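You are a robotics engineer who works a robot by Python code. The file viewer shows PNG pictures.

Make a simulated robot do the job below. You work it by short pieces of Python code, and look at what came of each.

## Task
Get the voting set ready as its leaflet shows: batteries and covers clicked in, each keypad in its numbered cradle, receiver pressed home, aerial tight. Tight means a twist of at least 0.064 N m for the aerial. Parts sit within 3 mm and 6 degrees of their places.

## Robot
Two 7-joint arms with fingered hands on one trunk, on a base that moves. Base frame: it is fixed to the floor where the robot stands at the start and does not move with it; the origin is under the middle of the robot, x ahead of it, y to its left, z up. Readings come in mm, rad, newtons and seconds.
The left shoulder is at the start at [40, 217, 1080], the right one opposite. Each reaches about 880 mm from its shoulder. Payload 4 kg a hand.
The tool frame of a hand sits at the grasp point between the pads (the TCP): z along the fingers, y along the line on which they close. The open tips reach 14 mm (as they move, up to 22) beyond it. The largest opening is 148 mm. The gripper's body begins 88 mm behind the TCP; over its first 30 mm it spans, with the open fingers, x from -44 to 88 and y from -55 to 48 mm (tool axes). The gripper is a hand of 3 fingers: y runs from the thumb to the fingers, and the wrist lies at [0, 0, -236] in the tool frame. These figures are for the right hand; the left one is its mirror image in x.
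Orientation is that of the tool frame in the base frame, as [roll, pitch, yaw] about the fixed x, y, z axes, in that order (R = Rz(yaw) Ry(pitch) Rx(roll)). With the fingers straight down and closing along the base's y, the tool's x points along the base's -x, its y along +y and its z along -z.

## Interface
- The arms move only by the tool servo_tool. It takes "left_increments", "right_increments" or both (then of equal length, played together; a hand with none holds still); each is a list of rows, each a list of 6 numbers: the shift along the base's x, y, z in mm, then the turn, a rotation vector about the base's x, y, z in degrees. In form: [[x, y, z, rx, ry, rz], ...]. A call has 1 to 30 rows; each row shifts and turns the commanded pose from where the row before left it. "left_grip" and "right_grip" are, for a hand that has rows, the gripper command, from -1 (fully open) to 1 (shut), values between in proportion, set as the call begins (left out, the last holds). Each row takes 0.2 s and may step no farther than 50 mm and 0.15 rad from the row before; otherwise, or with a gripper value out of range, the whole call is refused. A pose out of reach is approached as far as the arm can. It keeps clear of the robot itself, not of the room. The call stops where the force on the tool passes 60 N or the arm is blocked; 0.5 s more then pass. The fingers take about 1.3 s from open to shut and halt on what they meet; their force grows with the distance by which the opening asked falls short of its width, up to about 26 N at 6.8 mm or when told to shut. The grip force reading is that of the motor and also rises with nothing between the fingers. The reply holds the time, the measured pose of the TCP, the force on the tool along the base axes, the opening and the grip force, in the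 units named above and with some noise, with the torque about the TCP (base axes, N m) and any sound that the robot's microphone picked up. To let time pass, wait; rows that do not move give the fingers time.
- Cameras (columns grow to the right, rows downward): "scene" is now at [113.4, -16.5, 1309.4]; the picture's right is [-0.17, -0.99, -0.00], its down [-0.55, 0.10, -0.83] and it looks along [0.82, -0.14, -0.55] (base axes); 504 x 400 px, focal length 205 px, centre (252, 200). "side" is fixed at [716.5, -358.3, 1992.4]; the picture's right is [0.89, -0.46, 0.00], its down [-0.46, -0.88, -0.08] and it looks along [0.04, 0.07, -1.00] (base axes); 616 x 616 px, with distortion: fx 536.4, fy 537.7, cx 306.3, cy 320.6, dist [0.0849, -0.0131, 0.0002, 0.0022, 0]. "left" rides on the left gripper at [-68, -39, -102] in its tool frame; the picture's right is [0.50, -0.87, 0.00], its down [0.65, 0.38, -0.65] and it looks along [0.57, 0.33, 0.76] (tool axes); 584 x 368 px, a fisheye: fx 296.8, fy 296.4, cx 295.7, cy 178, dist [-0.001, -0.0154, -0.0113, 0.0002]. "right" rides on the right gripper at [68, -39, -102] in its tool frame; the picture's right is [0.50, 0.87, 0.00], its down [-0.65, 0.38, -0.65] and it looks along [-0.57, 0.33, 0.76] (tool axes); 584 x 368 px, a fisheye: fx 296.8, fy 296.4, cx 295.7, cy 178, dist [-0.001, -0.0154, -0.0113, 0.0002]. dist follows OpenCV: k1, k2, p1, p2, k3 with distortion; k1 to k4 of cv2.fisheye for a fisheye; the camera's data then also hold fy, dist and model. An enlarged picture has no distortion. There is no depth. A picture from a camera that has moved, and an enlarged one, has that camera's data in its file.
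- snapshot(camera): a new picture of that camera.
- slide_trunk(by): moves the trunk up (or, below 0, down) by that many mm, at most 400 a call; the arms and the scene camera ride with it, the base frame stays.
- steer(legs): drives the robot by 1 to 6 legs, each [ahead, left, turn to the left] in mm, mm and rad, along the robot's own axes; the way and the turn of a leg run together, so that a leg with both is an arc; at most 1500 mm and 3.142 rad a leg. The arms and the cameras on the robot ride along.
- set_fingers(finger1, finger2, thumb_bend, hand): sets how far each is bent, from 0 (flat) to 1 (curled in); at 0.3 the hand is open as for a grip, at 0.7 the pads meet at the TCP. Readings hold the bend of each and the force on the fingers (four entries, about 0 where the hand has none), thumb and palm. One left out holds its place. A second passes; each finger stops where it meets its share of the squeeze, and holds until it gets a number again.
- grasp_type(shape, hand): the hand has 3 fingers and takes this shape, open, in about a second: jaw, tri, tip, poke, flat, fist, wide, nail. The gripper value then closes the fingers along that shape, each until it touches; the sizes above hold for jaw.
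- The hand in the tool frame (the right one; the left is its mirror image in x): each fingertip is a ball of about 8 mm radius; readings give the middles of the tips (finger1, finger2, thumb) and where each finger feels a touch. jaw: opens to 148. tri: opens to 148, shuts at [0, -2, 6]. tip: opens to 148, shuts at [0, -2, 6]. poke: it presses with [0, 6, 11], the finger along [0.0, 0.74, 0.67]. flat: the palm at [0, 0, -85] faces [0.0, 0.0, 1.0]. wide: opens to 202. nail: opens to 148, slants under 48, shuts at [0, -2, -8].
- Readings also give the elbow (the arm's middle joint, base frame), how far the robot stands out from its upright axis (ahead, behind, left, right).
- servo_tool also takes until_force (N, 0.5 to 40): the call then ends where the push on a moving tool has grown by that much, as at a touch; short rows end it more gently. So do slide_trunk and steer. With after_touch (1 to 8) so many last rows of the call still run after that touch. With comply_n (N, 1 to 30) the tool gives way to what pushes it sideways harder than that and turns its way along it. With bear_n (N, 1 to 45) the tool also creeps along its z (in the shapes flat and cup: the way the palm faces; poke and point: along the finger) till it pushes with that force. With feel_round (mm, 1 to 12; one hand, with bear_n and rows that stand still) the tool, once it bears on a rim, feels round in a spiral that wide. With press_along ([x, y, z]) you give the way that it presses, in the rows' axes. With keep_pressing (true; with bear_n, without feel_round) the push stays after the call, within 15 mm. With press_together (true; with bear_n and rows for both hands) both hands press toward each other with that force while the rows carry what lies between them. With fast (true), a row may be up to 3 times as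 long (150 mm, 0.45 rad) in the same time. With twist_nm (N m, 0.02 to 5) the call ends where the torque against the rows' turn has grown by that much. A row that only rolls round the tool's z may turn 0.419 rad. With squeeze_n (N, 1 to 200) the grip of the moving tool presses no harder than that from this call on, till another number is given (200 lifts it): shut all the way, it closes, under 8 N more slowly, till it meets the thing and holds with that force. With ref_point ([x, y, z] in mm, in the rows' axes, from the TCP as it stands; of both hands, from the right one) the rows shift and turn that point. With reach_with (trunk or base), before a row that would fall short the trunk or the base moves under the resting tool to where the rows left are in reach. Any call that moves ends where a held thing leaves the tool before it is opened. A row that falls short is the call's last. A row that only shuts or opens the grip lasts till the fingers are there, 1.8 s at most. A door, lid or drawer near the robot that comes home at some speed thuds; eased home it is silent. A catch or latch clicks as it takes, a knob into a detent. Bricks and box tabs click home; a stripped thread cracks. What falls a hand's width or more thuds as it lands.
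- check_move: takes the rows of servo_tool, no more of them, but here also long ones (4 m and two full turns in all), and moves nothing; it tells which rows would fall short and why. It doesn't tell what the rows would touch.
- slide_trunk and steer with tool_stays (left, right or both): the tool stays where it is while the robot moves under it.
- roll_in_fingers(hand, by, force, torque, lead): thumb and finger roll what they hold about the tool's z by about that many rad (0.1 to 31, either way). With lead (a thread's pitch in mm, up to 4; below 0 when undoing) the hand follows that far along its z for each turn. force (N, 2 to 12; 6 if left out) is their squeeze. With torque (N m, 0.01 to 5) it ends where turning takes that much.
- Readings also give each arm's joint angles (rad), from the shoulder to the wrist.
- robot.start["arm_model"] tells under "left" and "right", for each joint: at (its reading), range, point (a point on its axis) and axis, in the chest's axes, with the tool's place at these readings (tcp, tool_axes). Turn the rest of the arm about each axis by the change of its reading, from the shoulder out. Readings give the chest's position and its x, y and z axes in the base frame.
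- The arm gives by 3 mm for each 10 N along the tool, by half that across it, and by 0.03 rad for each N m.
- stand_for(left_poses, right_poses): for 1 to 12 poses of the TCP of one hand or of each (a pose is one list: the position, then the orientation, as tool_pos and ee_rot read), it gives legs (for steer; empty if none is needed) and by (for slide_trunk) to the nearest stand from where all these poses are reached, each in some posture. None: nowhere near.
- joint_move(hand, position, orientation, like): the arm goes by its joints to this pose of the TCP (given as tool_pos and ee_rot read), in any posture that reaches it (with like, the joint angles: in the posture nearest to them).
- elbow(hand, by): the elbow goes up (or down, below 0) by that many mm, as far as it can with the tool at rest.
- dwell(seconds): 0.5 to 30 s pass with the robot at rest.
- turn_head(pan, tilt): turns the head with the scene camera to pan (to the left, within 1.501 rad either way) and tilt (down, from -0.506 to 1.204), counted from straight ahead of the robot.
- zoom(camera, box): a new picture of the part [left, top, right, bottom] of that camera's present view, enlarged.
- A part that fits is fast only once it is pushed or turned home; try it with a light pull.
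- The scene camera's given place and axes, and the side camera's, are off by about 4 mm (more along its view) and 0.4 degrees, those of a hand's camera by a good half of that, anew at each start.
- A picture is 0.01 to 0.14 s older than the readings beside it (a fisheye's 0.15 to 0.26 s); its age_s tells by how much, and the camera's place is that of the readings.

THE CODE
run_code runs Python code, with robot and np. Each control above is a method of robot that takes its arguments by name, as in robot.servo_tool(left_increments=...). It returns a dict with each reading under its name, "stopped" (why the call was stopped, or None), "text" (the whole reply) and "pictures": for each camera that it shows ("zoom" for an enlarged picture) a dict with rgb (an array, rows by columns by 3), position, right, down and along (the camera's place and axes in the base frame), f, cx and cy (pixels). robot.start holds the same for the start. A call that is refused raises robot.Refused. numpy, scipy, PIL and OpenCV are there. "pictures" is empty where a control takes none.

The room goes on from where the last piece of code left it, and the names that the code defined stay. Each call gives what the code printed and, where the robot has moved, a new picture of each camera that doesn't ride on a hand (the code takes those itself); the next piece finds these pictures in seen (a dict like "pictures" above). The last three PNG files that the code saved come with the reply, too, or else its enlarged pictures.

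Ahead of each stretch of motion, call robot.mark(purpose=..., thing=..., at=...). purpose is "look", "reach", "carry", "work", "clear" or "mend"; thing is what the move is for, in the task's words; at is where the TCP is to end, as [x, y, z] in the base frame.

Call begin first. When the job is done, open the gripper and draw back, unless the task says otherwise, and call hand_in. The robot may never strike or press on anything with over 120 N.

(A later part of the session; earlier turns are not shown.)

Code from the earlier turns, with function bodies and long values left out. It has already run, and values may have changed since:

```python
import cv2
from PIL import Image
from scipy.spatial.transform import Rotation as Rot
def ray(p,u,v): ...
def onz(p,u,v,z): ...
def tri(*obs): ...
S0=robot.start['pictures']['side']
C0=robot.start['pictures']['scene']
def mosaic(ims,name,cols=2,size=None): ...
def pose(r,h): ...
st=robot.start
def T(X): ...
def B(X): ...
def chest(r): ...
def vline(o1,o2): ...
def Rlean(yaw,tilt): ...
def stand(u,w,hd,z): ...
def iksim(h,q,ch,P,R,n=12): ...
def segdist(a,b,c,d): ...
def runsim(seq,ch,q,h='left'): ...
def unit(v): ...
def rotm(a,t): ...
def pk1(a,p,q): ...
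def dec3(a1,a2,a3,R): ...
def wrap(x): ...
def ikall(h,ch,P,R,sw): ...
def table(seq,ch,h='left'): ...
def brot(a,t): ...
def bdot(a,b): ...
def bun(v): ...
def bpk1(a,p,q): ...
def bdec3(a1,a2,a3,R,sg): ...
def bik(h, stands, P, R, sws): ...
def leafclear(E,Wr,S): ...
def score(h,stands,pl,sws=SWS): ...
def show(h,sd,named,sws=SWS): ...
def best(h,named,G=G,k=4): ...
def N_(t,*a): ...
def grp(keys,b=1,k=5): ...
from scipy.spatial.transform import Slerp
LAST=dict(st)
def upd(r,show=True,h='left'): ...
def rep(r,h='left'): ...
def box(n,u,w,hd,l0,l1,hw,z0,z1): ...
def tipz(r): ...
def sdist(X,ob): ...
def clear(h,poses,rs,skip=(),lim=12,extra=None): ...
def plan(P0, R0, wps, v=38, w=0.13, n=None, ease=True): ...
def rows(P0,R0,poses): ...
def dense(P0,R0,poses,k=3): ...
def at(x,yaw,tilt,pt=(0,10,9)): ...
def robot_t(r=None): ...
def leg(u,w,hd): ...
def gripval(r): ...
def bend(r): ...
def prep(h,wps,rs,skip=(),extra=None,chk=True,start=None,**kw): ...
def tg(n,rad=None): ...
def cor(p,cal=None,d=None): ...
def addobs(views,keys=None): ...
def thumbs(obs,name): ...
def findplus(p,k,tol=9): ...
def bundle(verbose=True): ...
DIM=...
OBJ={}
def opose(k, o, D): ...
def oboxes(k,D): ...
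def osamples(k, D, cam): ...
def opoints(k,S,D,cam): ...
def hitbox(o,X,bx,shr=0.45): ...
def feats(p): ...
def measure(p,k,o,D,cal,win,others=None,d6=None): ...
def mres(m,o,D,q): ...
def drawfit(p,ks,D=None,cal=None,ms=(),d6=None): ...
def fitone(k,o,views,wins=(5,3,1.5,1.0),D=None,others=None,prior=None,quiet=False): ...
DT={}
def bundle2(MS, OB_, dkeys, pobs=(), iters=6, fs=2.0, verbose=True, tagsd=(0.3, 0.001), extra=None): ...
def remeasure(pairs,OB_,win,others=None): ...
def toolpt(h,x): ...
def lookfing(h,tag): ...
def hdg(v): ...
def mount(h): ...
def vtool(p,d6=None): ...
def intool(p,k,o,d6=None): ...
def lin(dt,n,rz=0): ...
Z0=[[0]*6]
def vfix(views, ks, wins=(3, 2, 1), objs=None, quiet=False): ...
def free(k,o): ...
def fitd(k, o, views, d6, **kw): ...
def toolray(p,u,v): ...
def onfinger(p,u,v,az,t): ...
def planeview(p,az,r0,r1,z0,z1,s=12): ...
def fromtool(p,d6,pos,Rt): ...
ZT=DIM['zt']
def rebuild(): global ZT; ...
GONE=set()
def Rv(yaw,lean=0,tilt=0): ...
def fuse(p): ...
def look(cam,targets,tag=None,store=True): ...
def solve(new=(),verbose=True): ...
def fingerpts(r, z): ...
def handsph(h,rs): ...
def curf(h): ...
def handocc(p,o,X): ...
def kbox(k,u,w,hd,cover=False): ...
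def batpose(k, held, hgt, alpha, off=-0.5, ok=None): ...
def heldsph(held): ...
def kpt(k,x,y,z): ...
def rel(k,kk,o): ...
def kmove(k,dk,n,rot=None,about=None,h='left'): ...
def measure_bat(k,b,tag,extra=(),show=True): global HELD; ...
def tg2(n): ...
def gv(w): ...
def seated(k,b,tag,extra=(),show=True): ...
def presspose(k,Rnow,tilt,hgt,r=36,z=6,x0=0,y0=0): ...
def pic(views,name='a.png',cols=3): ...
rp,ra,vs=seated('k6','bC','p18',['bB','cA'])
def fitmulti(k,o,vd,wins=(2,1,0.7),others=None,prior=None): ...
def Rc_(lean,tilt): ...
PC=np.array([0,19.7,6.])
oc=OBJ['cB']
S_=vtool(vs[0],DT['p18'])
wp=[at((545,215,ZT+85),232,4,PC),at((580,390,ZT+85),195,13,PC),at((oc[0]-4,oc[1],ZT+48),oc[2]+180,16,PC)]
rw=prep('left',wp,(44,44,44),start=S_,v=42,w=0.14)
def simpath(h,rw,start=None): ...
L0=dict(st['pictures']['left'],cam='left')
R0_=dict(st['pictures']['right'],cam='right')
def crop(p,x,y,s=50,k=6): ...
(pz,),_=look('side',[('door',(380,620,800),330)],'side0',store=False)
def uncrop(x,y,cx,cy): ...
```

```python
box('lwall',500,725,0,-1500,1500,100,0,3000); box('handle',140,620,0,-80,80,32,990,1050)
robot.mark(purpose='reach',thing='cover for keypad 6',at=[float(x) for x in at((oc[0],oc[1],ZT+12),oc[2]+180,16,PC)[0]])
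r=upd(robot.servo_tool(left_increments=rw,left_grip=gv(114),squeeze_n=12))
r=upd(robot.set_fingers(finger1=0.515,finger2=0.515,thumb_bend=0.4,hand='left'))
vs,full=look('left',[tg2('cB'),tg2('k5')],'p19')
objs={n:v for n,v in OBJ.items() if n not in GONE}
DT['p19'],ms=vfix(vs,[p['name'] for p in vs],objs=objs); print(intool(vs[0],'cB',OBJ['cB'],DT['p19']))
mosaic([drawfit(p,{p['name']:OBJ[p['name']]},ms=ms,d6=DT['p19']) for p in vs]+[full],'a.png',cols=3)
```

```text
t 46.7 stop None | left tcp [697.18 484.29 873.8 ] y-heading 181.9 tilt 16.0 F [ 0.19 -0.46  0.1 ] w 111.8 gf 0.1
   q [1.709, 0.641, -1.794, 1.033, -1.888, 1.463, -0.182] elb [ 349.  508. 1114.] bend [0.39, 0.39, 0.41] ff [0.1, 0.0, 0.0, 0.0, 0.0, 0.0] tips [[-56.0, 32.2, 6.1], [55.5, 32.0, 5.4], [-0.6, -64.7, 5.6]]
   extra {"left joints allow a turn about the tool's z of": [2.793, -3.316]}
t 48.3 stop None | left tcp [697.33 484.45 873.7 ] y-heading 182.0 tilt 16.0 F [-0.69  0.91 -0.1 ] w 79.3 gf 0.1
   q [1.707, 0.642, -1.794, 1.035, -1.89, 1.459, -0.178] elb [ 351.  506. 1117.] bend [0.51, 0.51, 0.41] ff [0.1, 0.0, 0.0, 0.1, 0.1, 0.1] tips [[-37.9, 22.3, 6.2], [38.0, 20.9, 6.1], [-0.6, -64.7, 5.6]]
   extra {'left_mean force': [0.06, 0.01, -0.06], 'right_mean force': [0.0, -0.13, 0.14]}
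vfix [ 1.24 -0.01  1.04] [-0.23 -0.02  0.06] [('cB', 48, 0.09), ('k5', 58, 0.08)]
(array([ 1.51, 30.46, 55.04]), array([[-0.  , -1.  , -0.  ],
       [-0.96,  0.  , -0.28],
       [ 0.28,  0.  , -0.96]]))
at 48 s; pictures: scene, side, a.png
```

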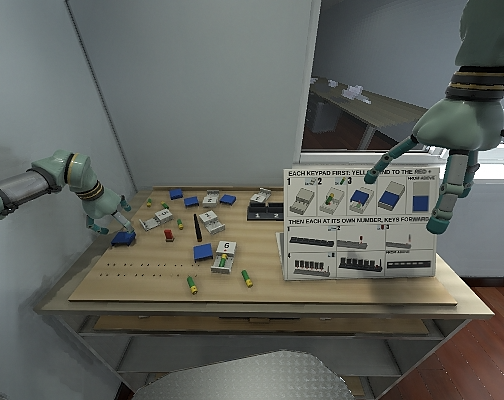

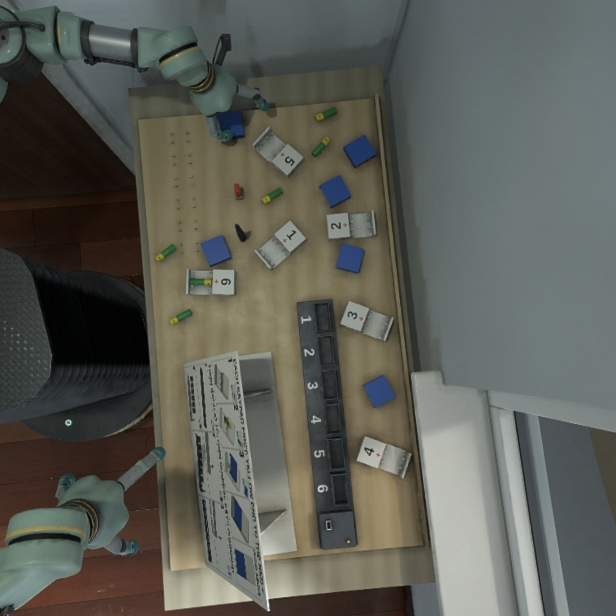

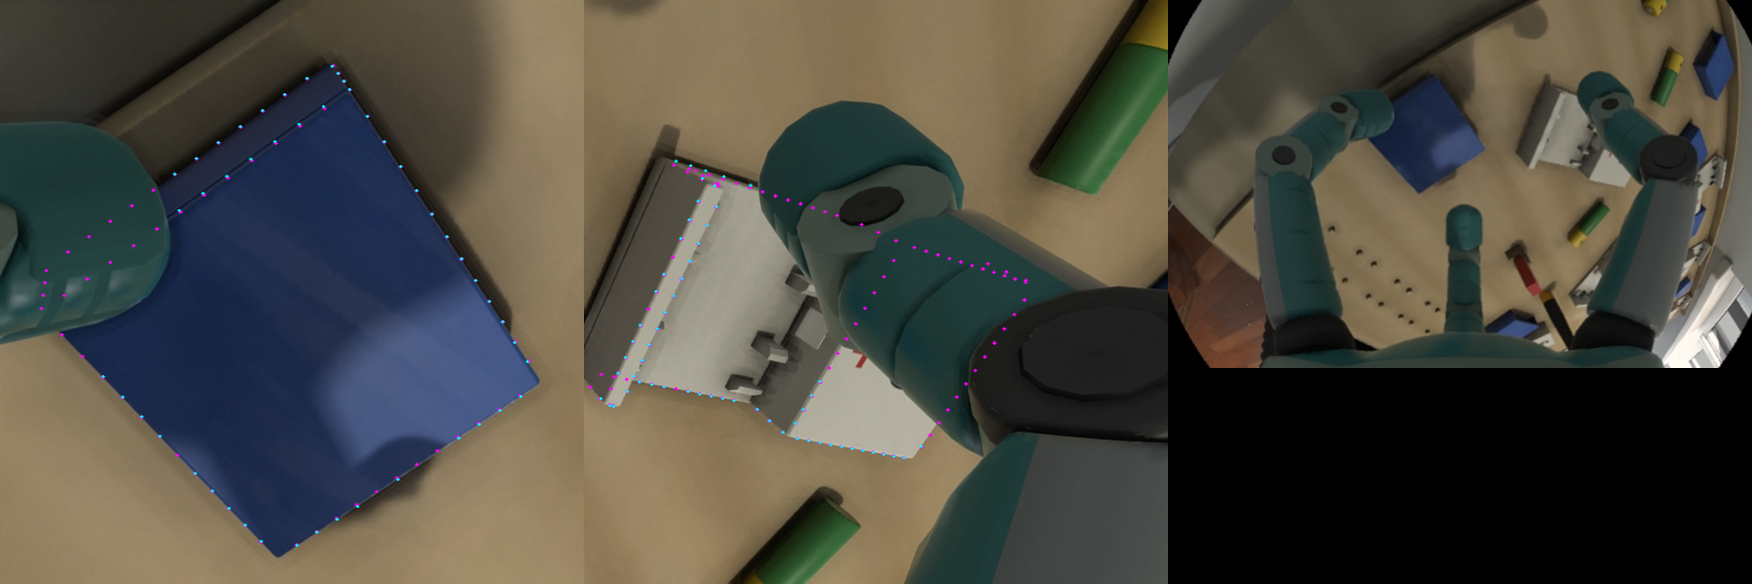

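```python
S_=vtool(vs[0],DT['p19']); Pg,Rg=at((oc[0],oc[1],ZT+10.8),oc[2]+180,16,PC)
rw=prep('left',[(Pg+[0,0,16],Rg),(Pg,Rg)],(44,44,65),skip=('table',),start=S_,n=4,chk=False)
r=upd(robot.servo_tool(left_increments=rw))
vs,full=look('left',[tg2('cB'),tg2('k5')],'p20')
DT['p20'],ms=vfix(vs,[p['name'] for p in vs],objs=objs); S_=vtool(vs[0],DT['p20']); Po,Ro=opose('cB',OBJ['cB'],DIM); print('pinch in cover frame',Ro.T@(S_[0]+S_[1]@PC-Po))
mosaic([drawfit(p,{p['name']:OBJ[p['name']]},ms=ms,d6=DT['p20']) for p in vs]+[full],'a.png',cols=3)
```

```text
4 rows; clear {'cB': (2.1, 9, 1)}
t 49.6 stop None | left tcp [701.95 481.79 833.4 ] y-heading 182.0 tilt 16.0 F [0.33 0.24 0.2 ] w 79.3 gf 0.1
   q [1.632, 0.627, -1.782, 1.011, -1.895, 1.388, -0.15] elb [ 355.  504. 1092.] bend [0.51, 0.51, 0.41] ff [0.2, 0.0, 0.1, 0.0, 0.0, 0.0] tips [[-37.9, 22.3, 6.2], [38.0, 20.9, 6.1], [-0.6, -64.7, 5.6]]
   extra {"left joints allow a turn about the tool's z of": [2.793, -3.316]}
vfix [ 1.47  1.49 -0.23] [-0.37 -0.01 -0.01] [('cB', 56, 0.12), ('k5', 38, 0.08)]
pinch in cover frame [ 1.1  -1.67 11.41]
at 50 s; pictures: scene, side, a.png
```

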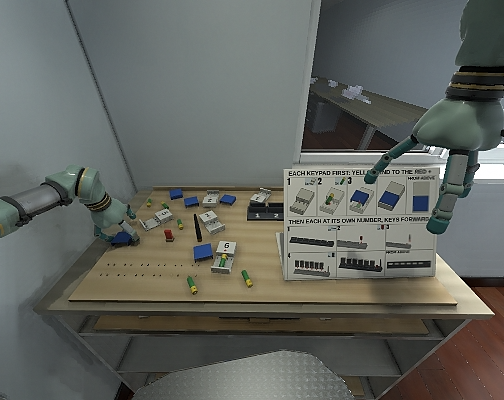

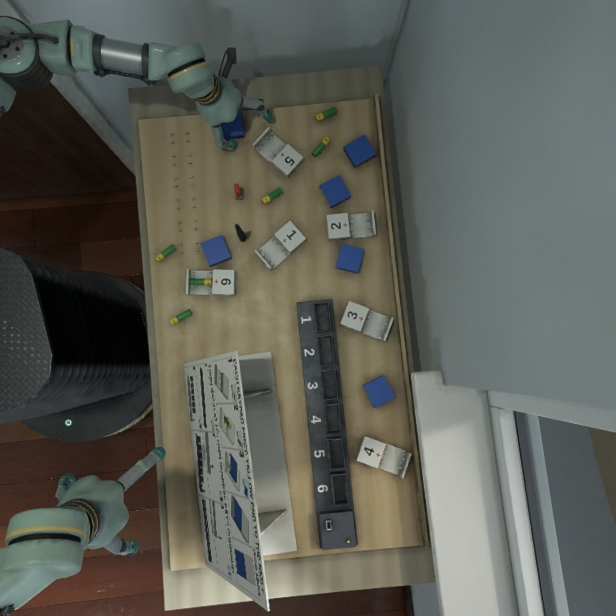

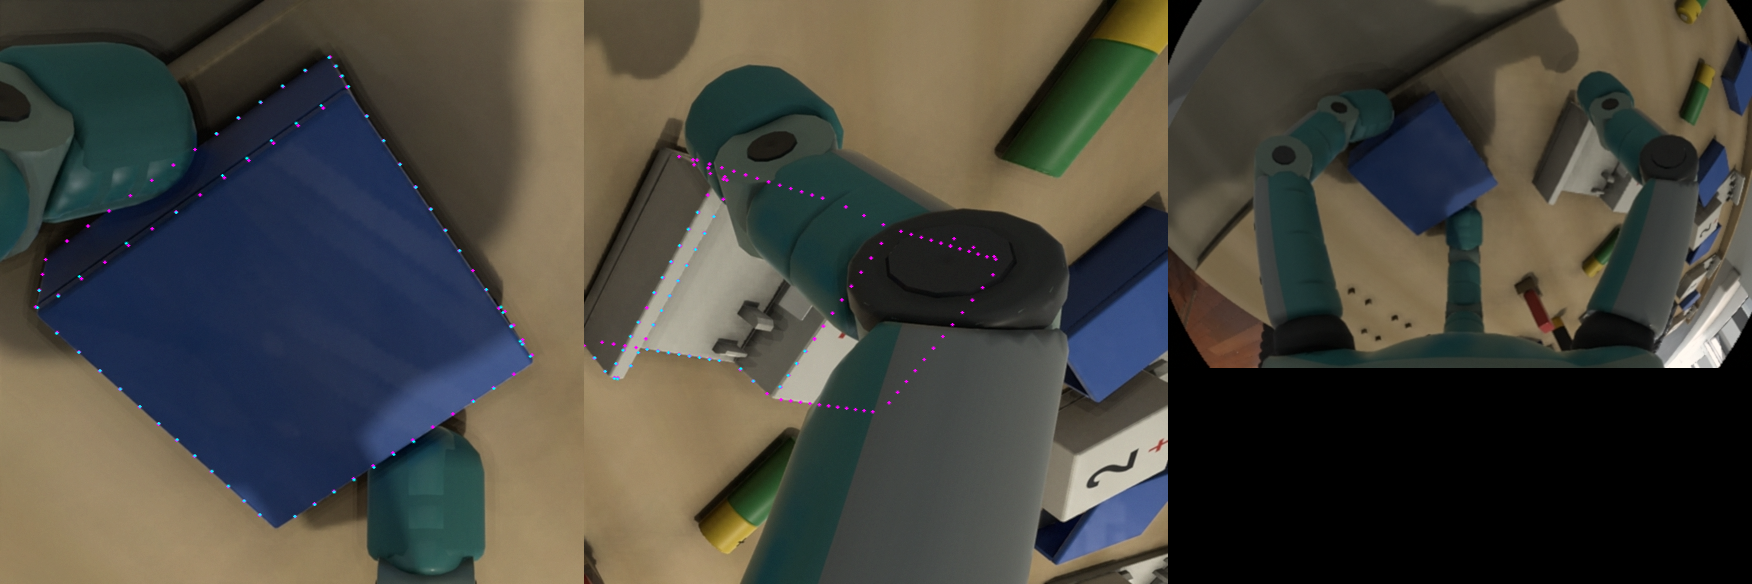

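```python
robot.mark(purpose='carry',thing='cover for keypad 6',at=[float(x) for x in at((588,137,ZT+16),173,16,PC)[0]])
r=upd(robot.set_fingers(finger1=0.565,finger2=0.565,hand='left'))
vs,full=look('left',[tg2('cB'),tg2('k5')],'p21')
o,ms=fitd('cB',free('cB',OBJ['cB']),vs[:1],np.zeros(6),wins=(4,3,2,1),prior=[5,5,5,5,5,5]); HELD=intool(vs[0],'cB',o); print(HELD)
mosaic([drawfit(vs[0],{'cB':o},ms=ms),full],'a.png',cols=3)
```

```text
t 51.1 stop None | left tcp [702.14 481.32 833.4 ] y-heading 182.0 tilt 16.0 F [0.11 0.26 1.1 ] w 73.7 gf 6.3
   q [1.632, 0.625, -1.782, 1.011, -1.895, 1.388, -0.15] elb [ 352.  503. 1092.] bend [0.54, 0.54, 0.41] ff [6.7, 6.4, 0.1, 0.0, 0.1, 0.0] tips [[-32.9, 17.6, 7.2], [32.0, 18.2, 7.3], [-0.6, -64.7, 5.6]]
   extra {'left_mean force': [0.03, 0.13, 0.34], 'left_touch': [[-26.5, 17.9, 7.2], [27.2, 17.7, 6.9], None], 'right_mean force': [-0.01, 0.2, -0.19]}
cB [685.65 480.75 811.79   1.73  -0.3   -0.95] n 46 med 0.13 sd [0.12 0.15 0.21 0.19 0.38 0.36]
(array([-0.4 , 21.16, 16.55]), array([[ 0.  , -1.  , -0.01],
       [-0.96, -0.  , -0.27],
       [ 0.27,  0.01, -0.96]]))
at 51 s; pictures: scene, side, a.png
```

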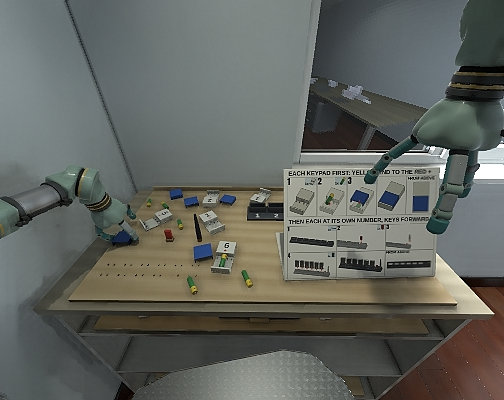

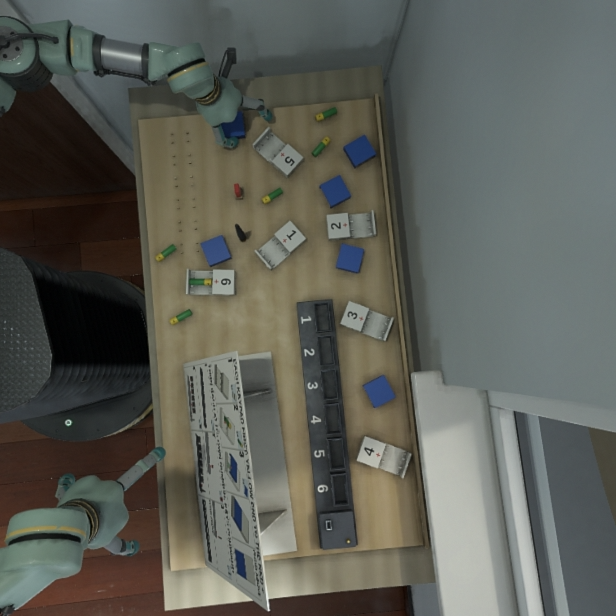

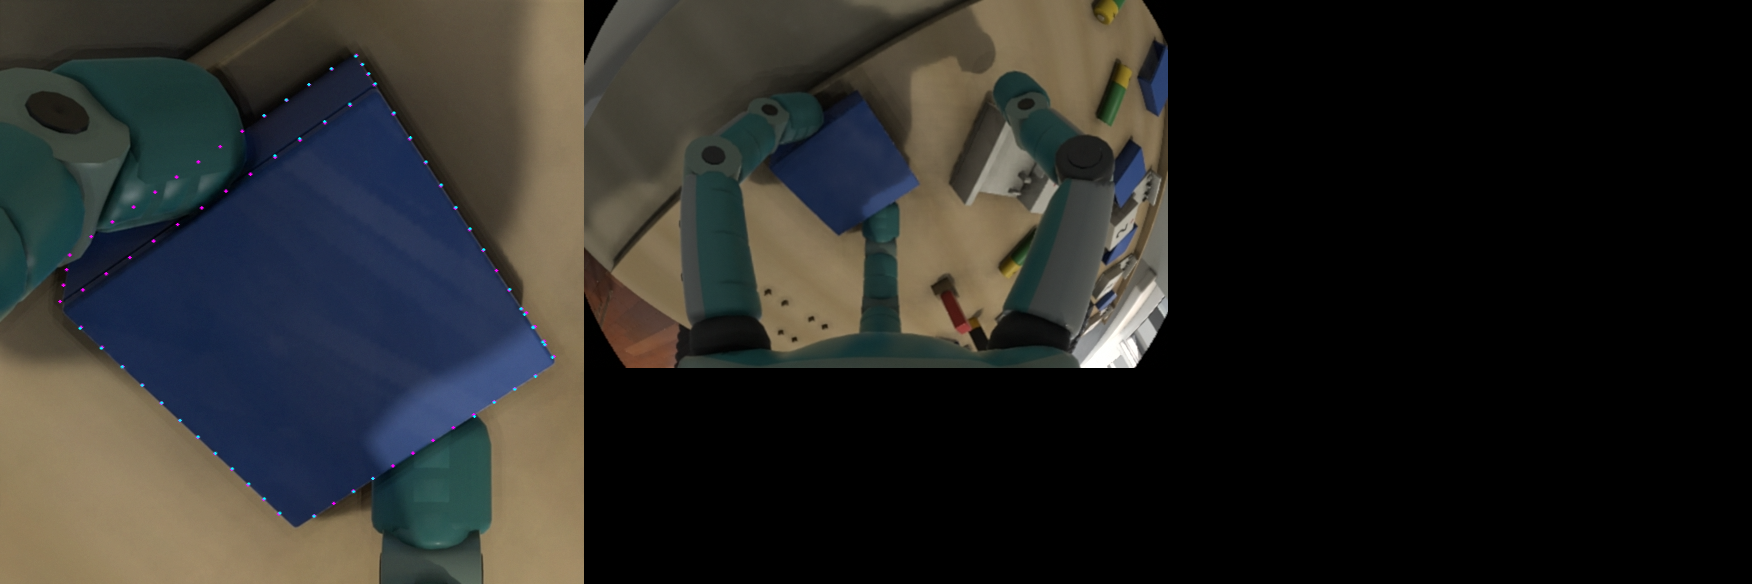

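```python
GONE.add('cB'); rebuild()
def covpose(k,held,z,x=0,y=0):
    Pk,Rk=opose(k,OBJ[k],DIM); pos,Rh=held; Rnow=pose(LAST,'left')[1]
    return [(Pk+Rk@[x,y,z]-(Rk@F@Rh.T)@pos,Rk@F@Rh.T) for F in (np.eye(3),np.diag([-1.,-1,1]))]
def covsph(held): return np.array([(*(held[0]+held[1]@[x,y,8.5]),8.5) for x in (-17,0,17) for y in (-18.5,0,18.5)])
S_=vtool(vs[0]); Pg,Rg=covpose('k6',HELD,29)[0]
def mix(R0,R1,s): return Slerp([0,1],Rot.from_matrix([R0,R1]))(s).as_matrix()
wp=[(S_[0]+[0,0,22],S_[1]),(B([610,410,ZT+80]),mix(S_[1],Rg,.3)),(B([572,240,ZT+85]),mix(S_[1],Rg,.75)),(Pg+[0,0,14],Rg),(Pg,Rg)]
rw=prep('left',wp,curf('left'),extra=covsph(HELD),start=S_,v=36,skip=('table',)); simpath('left',rw,S_)
```

```text
15 rows; clear {'aerial': (28.7, 32, 21), 'k6h': (9.0, 44, 44), 'k6e': (9.0, 44, 38)}
  chk: every row is in reach
  sim: q end [ 1.72  0.26 -1.76  1.7  -2.16  1.56  0.71] max err 0.0 elbow end [ 421.  388. 1130.] w range 388.0 547.0 zmin 1100.0 leaf 213
at 51 s; pictures: scene, side
```

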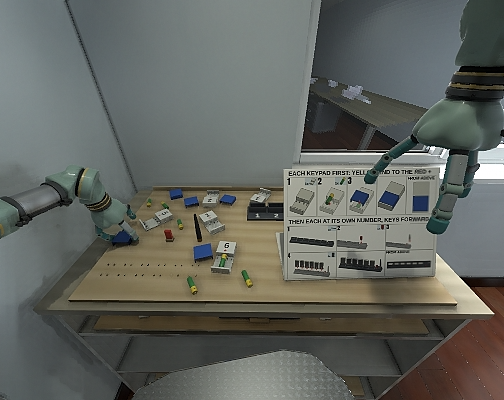

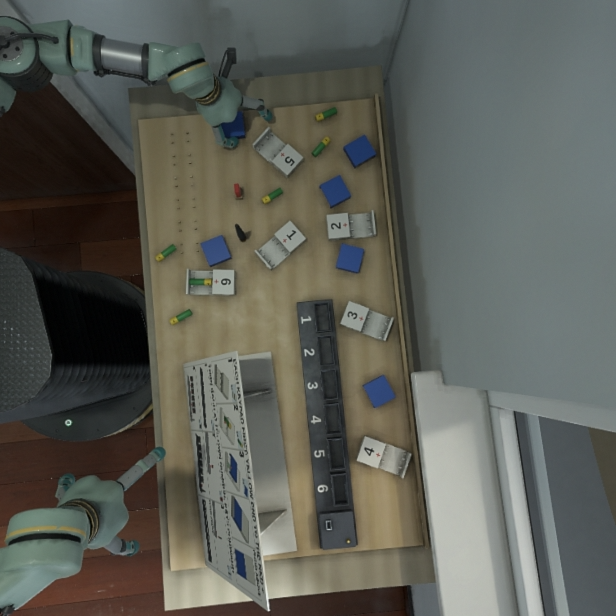

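```python
wp=[(S_[0]+[0,0,24],S_[1]),(B([655,400,ZT+92]),mix(S_[1],Rg,.3)),(B([572,240,ZT+85]),mix(S_[1],Rg,.75)),(Pg+[0,0,14],Rg),(Pg,Rg)]
rw=prep('left',wp,curf('left'),extra=covsph(HELD),start=S_,v=34,skip=('table',),chk=False); simpath('left',rw,S_)
r=upd(robot.servo_tool(left_increments=rw+Z0))
def measure_cov(k,c,tag,extra=(),show=True,h='left'):
    global HELD
    vs,full=look(h,[('held',toolpt(h,HELD[0]+HELD[1]@[0,0,9]),44),(k,kpt(k,45,0,20),38),(k,kpt(k,-15,0,10),40)]+[tg2(e) for e in extra],tag)
    objs={n:v for n,v in OBJ.items() if n not in GONE}; objs[c]=fromtool(vs[0],None,*HELD)
    DT[tag],ms1=vfix(vs[1:],[p['name'] for p in vs[1:]],objs=objs)
    o0=fromtool(vs[0],DT[tag],*HELD)
    o,ms=fitd(c,o0,[vs[0]],DT[tag],wins=(3,2,1,0.6),prior=[5,5,5,5,5,5],quiet=True); HELD=intool(vs[0],c,o,DT[tag]); rp,ra=rel(k,c,o); print('held',HELD[0],'n',len(ms[0]['S']),'rel',rp,ra)
    if show: mosaic([drawfit(vs[0],{c:o},ms=ms,d6=DT[tag])]+[drawfit(p,{k:OBJ[k]},ms=ms1,d6=DT[tag]) for p in vs[1:3]],'a.png',cols=3)
    return rp,ra,vs
rp,ra,vs=measure_cov('k6','cB','p22',['bB','cA'])
(sk,),_=look('side',[tg2('k6')],'side0',store=False); (sc_,),_=look('scene',[('k6',kpt('k6',0,0,25),55)],'s1',store=False)
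o=fromtool(vs[0],DT['p22'],*HELD)
mosaic([drawfit(sk,{'cB':o,'k6':OBJ['k6']}),drawfit(sc_,{'cB':o,'k6':OBJ['k6']})],'b.png')
```

```text
15 rows; clear {'aerial': (28.9, 32, 21), 'k6h': (9.0, 44, 44), 'k6e': (9.0, 44, 38)}
  sim: q end [ 1.73  0.26 -1.76  1.7  -2.16  1.55  0.72] max err 0.0 elbow end [ 421.  388. 1131.] w range 388.0 518.0 zmin 1100.0 leaf 213
t 55.2 stop None | left tcp [602.83 135.31 860.9 ] y-heading 173.5 tilt 15.4 F [-0.33 -0.24 -0.3 ] w 74.0 gf 6.7
   q [1.723, 0.267, -1.749, 1.717, -2.171, 1.574, 0.724] elb [ 422.  392. 1130.] bend [0.54, 0.54, 0.41] ff [6.4, 6.6, 0.0, 0.1, 0.0, 0.1] tips [[-32.9, 17.6, 7.2], [32.0, 18.2, 7.3], [-0.6, -64.7, 5.6]]
   extra {'left_touch': [[-26.6, 18.4, 7.2], [26.9, 17.3, 7.2], None], "left joints allow a turn about the tool's z of": [3.84, -2.793]}
vfix [1.54 0.46 0.31] [0.03 0.02 0.06] [('k6', 35, 0.13), ('bB', 30, 0.13), ('cA', 33, 0.07)]
held [-0.29 21.58 16.88] n 30 rel [-0.4  -0.71 27.58] [0.36 1.   0.24]
at 55 s; pictures: scene, side, a.png, b.png
```

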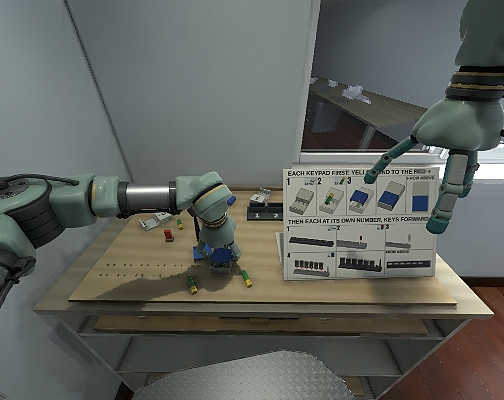

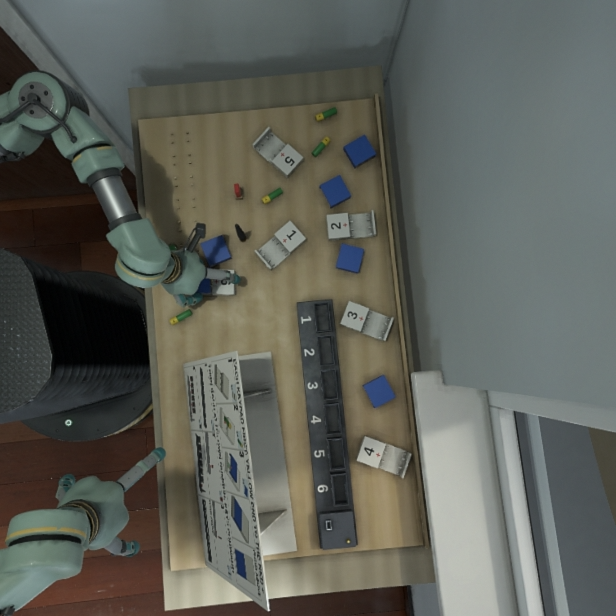

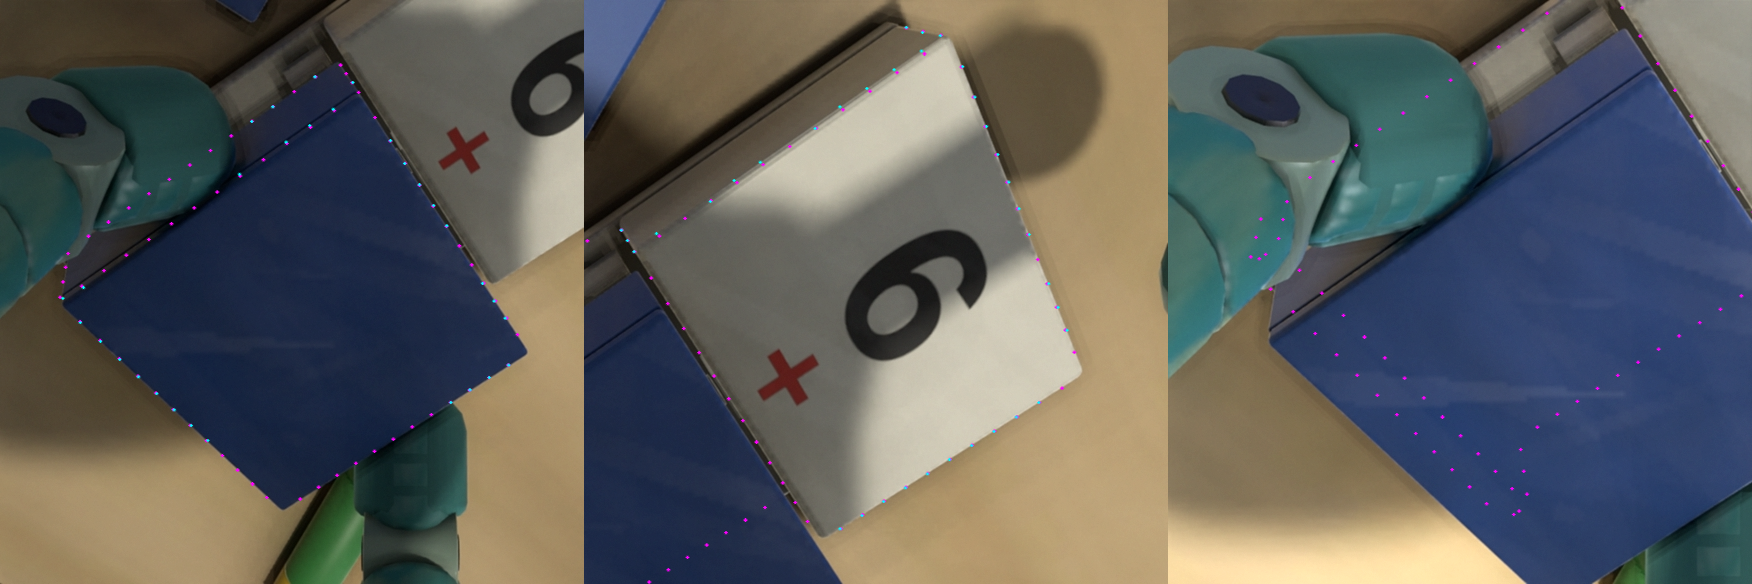

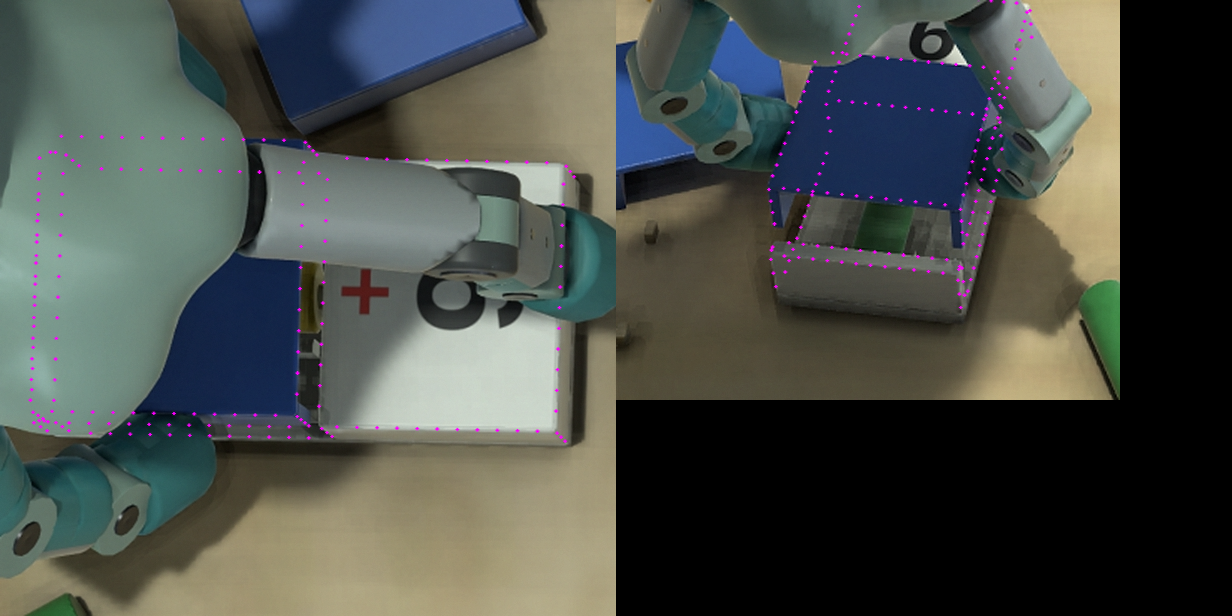

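```python
def corr(k,rp,ra,z,n,x=0,y=0,about=None):
    rot=[-(ra[2] if abs(ra[0])<90 else -ra[2])*0,-ra[1]*np.sign(np.cos(np.radians(ra[0]))),-((ra[0]+90)%180-90)]
    return kmove(k,[x-rp[0],y-rp[1],z-rp[2]],n,rot=rot,about=HELD[0] if about is None else about)
r=upd(robot.servo_tool(left_increments=corr('k6',rp,ra,24,1)+Z0))
rp,ra,vs=measure_cov('k6','cB','p23',['bB','cA'])
```

```text
t 55.8 stop None | left tcp [602.87 134.68 858.5 ] y-heading 173.1 tilt 16.3 F [-0.09 -0.04 -1.  ] w 74.0 gf 6.8
   q [1.719, 0.274, -1.752, 1.731, -2.19, 1.564, 0.735] elb [ 420.  392. 1128.] bend [0.54, 0.54, 0.41] ff [6.5, 6.5, 0.0, 0.0, 0.0, 0.0] tips [[-32.9, 17.6, 7.2], [32.0, 18.2, 7.3], [-0.6, -64.7, 5.6]]
   extra {'left_touch': [[-27.6, 17.7, 6.8], [26.7, 18.7, 6.9], None], "left joints allow a turn about the tool's z of": [3.84, -2.793]}
vfix [ 0.84 -0.12 -1.37] [0.31 0.1  0.3 ] [('k6', 39, 0.13), ('bB', 34, 0.15), ('cA', 35, 0.1)]
held [-0.23 21.69 16.98] n 38 rel [-0.19  0.59 25.53] [-0.22  0.57  0.06]
at 56 s; pictures: scene, side, a.png
```

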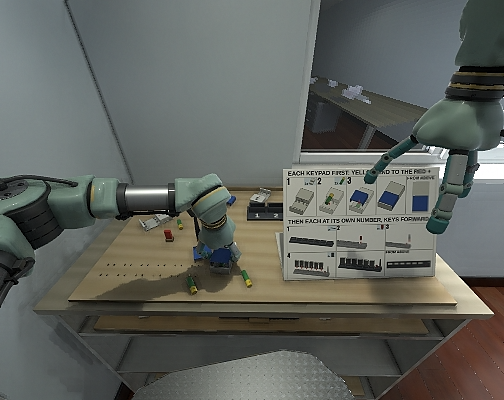

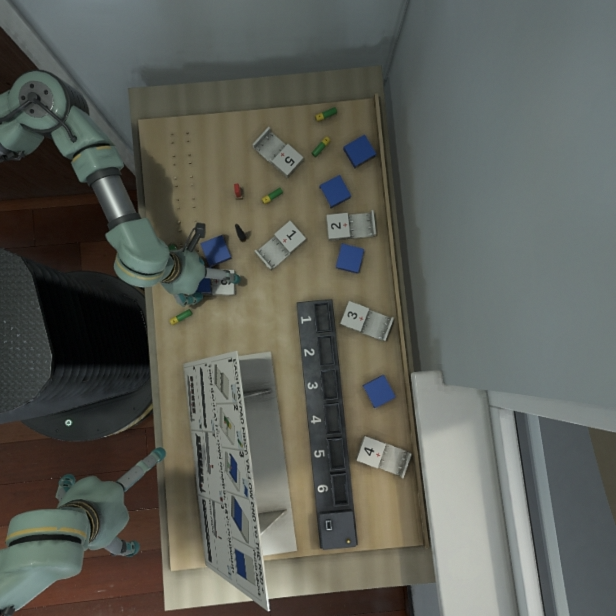

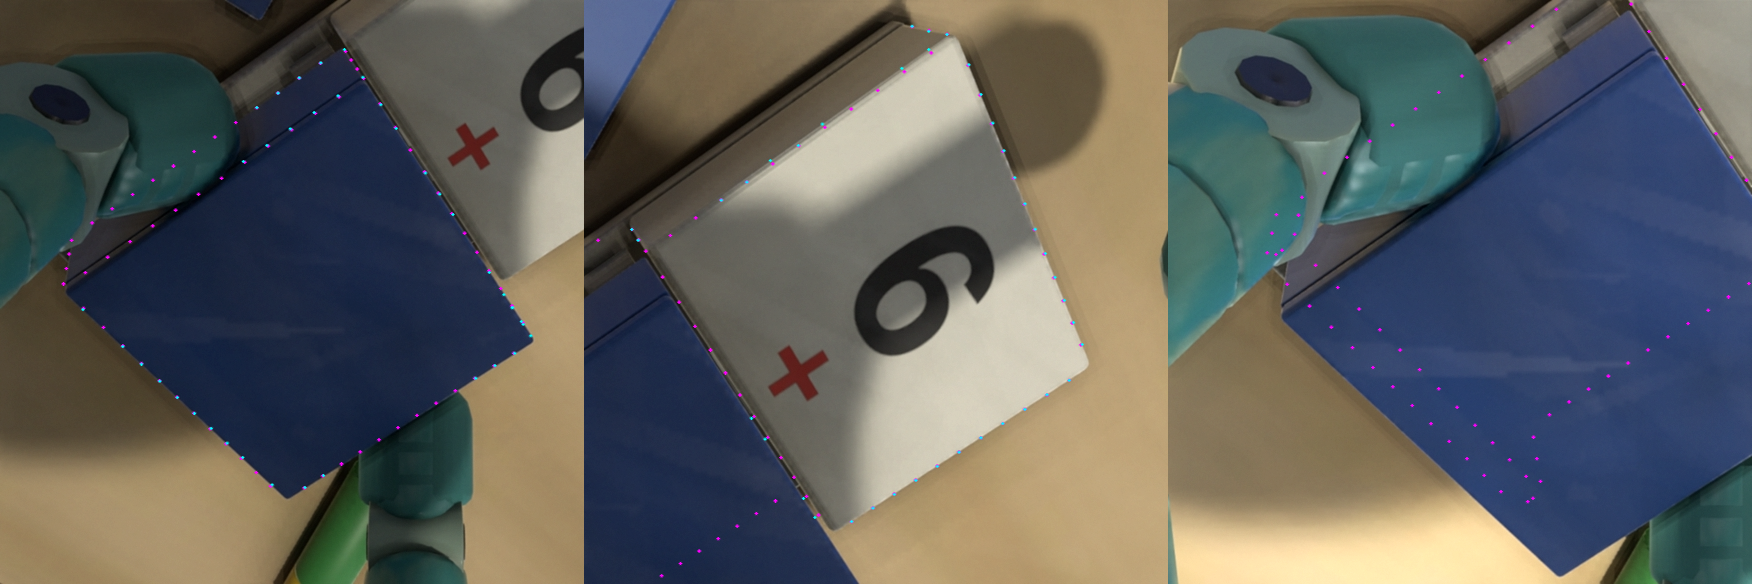

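```python
robot.mark(purpose='work',thing='cover onto keypad 6',at=[float(x) for x in pose(LAST,'left')[0]-[0,0,20]])
rw=kmove('k6',[0.2,-0.3,-1.5],1)+kmove('k6',[0,0,-4.5],3)+kmove('k6',[0,0,-18],7)
r=upd(robot.servo_tool(left_increments=rw,until_force=10))
rp,ra,vs=measure_cov('k6','cB','p24',[])
(sk,),_=look('side',[tg2('k6')],'side0',store=False); (sc_,),_=look('scene',[('k6',kpt('k6',0,0,15),55)],'s1',store=False)
pic([sk,sc_],'b.png',2)
```

```text
t 58.4 stop stopped in row 10 (left hand): the force on the tool changed by as much as was asked; the commanded pose now lies on the row's line, as far along as the tool got | left tcp [601.7  133.57 846.7 ] y-heading 173.0 tilt 16.2 F [-1.17 -0.04  1.4 ] w 74.0 gf 5.2
   q [1.696, 0.269, -1.761, 1.731, -2.208, 1.552, 0.749] elb [ 421.  391. 1120.] bend [0.54, 0.54, 0.41] ff [4.9, 5.0, 0.0, 0.0, 0.0, 0.1] tips [[-32.9, 17.6, 7.2], [31.7, 17.6, 5.9], [-0.6, -64.7, 5.6]]
   extra {'left_touch': [[-27.4, 17.8, 6.6], [26.0, 18.3, 7.1], None], "left joints allow a turn about the tool's z of": [3.84, -2.618], 'stopped in row 10 (left hand)': "the force on the tool changed by as much as was asked; the commanded pose now lies on the row's line, as far along as the tool got"}
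vfix [ 0.27 -1.11 -0.62] [-0.03  0.05 -0.05] [('k6', 51, 0.04), ('k6', 7, 0.02)]
held [-0.67 22.94 12.39] n 38 rel [-3.13  0.79 16.13] [ 0.25 17.14 -0.45]
at 58 s; pictures: scene, side, a.png, b.png
```

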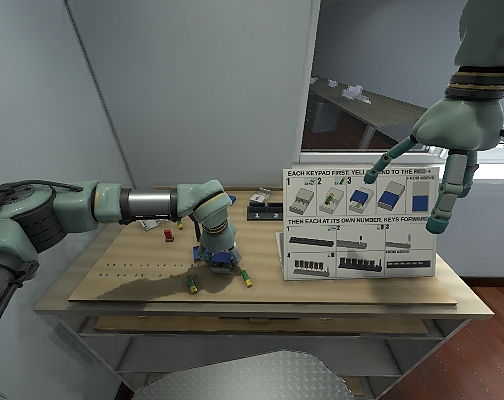

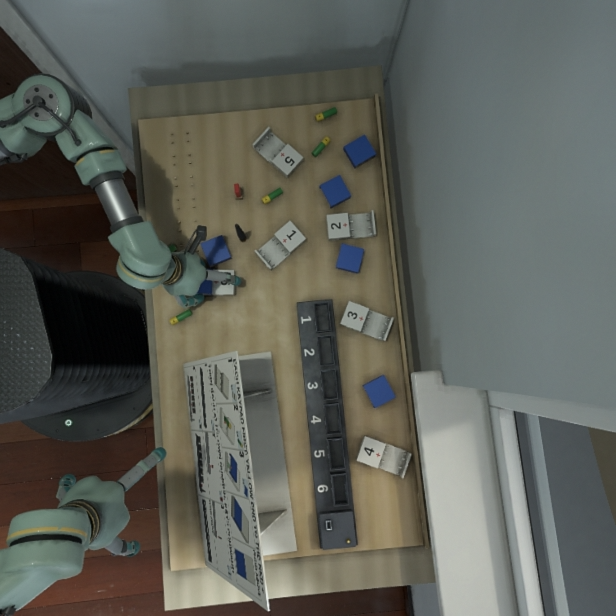

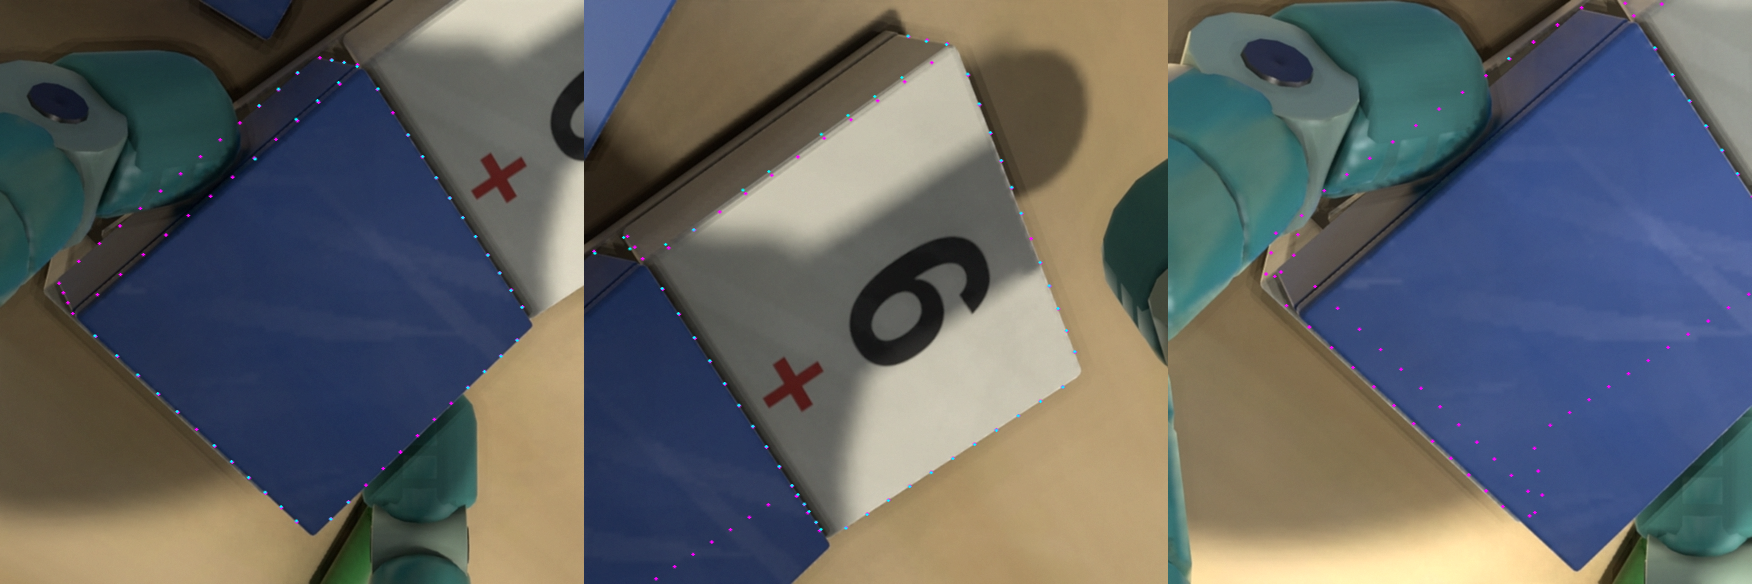

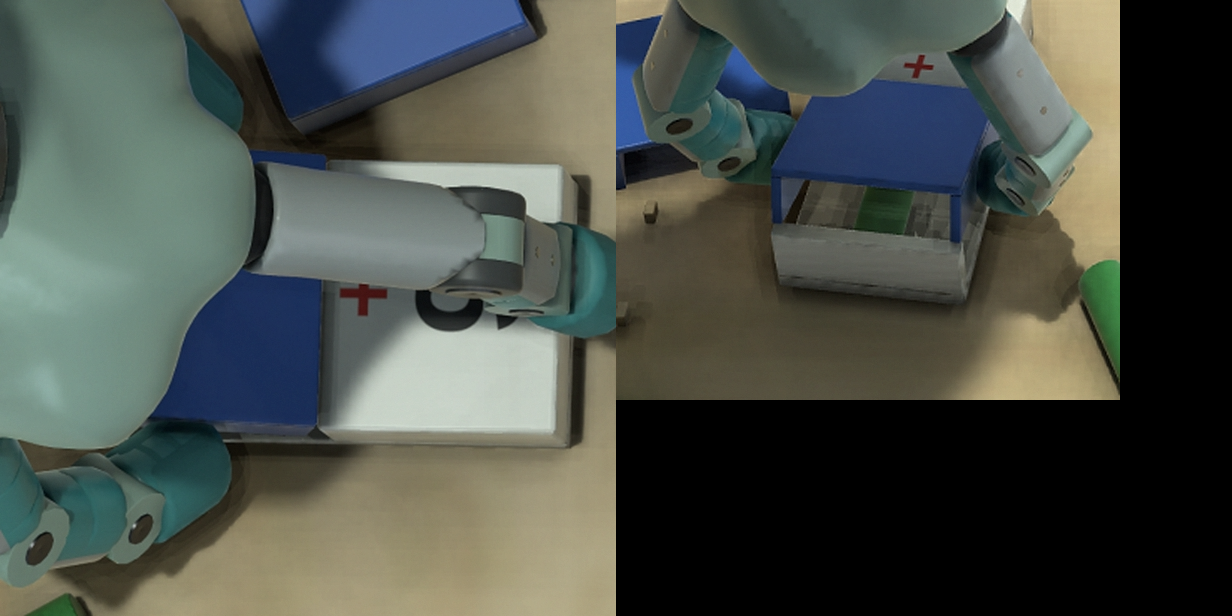

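```python
robot.mark(purpose='mend',thing='cover onto keypad 6',at=[float(x) for x in pose(LAST,'left')[0]])
def objmove(k,c,S_,held,kp,ka,flip=False):
    # tool pose for the held part at kp (keypad frame) with (yaw,pitch,roll) ka
    Pk,Rk=opose(k,OBJ[k],DIM); Ro=Rk@Rot.from_euler('ZYX',ka,degrees=True).as_matrix()@(np.diag([-1.,-1,1]) if flip else np.eye(3)); R=Ro@held[1].T
    return Pk+Rk@np.array(kp,float)-R@held[0],R
S_=vtool(vs[0],DT['p24'])
ps=[objmove('k6','cB',S_,HELD,[-2.9,0.5,19.5],[0,12,0]),objmove('k6','cB',S_,HELD,[-2.3,0.2,21.5],[0,7.5,0]),objmove('k6','cB',S_,HELD,[-2.0,0,22.3],[0,4.5,0])]
print(clear('left',ps+[objmove('k6','cB',S_,HELD,[0,0,5.5],[0,0,0])],curf('left'),lim=6))
r=upd(robot.servo_tool(left_increments=rows(*S_,ps)+Z0*2))
rp,ra,vs=measure_cov('k6','cB','p25',[])
(sk,),_=look('side',[tg2('k6')],'side0',store=False); (sc_,),_=look('scene',[('k6',kpt('k6',0,0,15),55)],'s1',store=False)
print(fitone('k6',OBJ['k6'],[sk],wins=(2,1),others={'cB':fromtool(vs[0],DT['p25'],*HELD)})[0]-OBJ['k6'])
pic([sk,sc_],'b.png',2)
```

```text
{'table': (4.7, 3, 10), 'k6f': (1.5, 3, 0)}
t 59.6 stop None | left tcp [599.27 134.53 856.5 ] y-heading 172.5 tilt 29.1 F [ 0.11 -0.28  0.2 ] w 74.3 gf 4.8
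   q [1.705, 0.321, -1.791, 1.95, -2.485, 1.524, 0.991] elb [ 413.  410. 1121.] bend [0.54, 0.54, 0.41] ff [5.0, 4.8, 0.0, 0.0, 0.1, 0.0] tips [[-32.9, 17.6, 7.2], [32.6, 18.1, 6.8], [-0.6, -64.7, 5.6]]
   extra {'left_mean force': [0.16, 0.18, 0.29], 'left_touch': [[-28.4, 18.0, 6.8], [26.1, 17.8, 7.1], None], 'right_mean force': [0.07, 0.03, -0.28], "left joints allow a turn about the tool's z of": [4.712, -2.443]}
vfix [ 0.33 -1.02 -0.65] [-0.03  0.01  0.01] [('k6', 36, 0.03)]
held [-0.28 23.84 13.31] n 34 rel [-1.54  0.02 21.33] [-0.3   4.25  0.41]
k6 [587.41 136.53 353.5 ] n 39 med 0.13 sd [0.08 0.08 0.09]
[-0.32 -0.55  0.27]
at 60 s; pictures: scene, side, a.png, b.png
```

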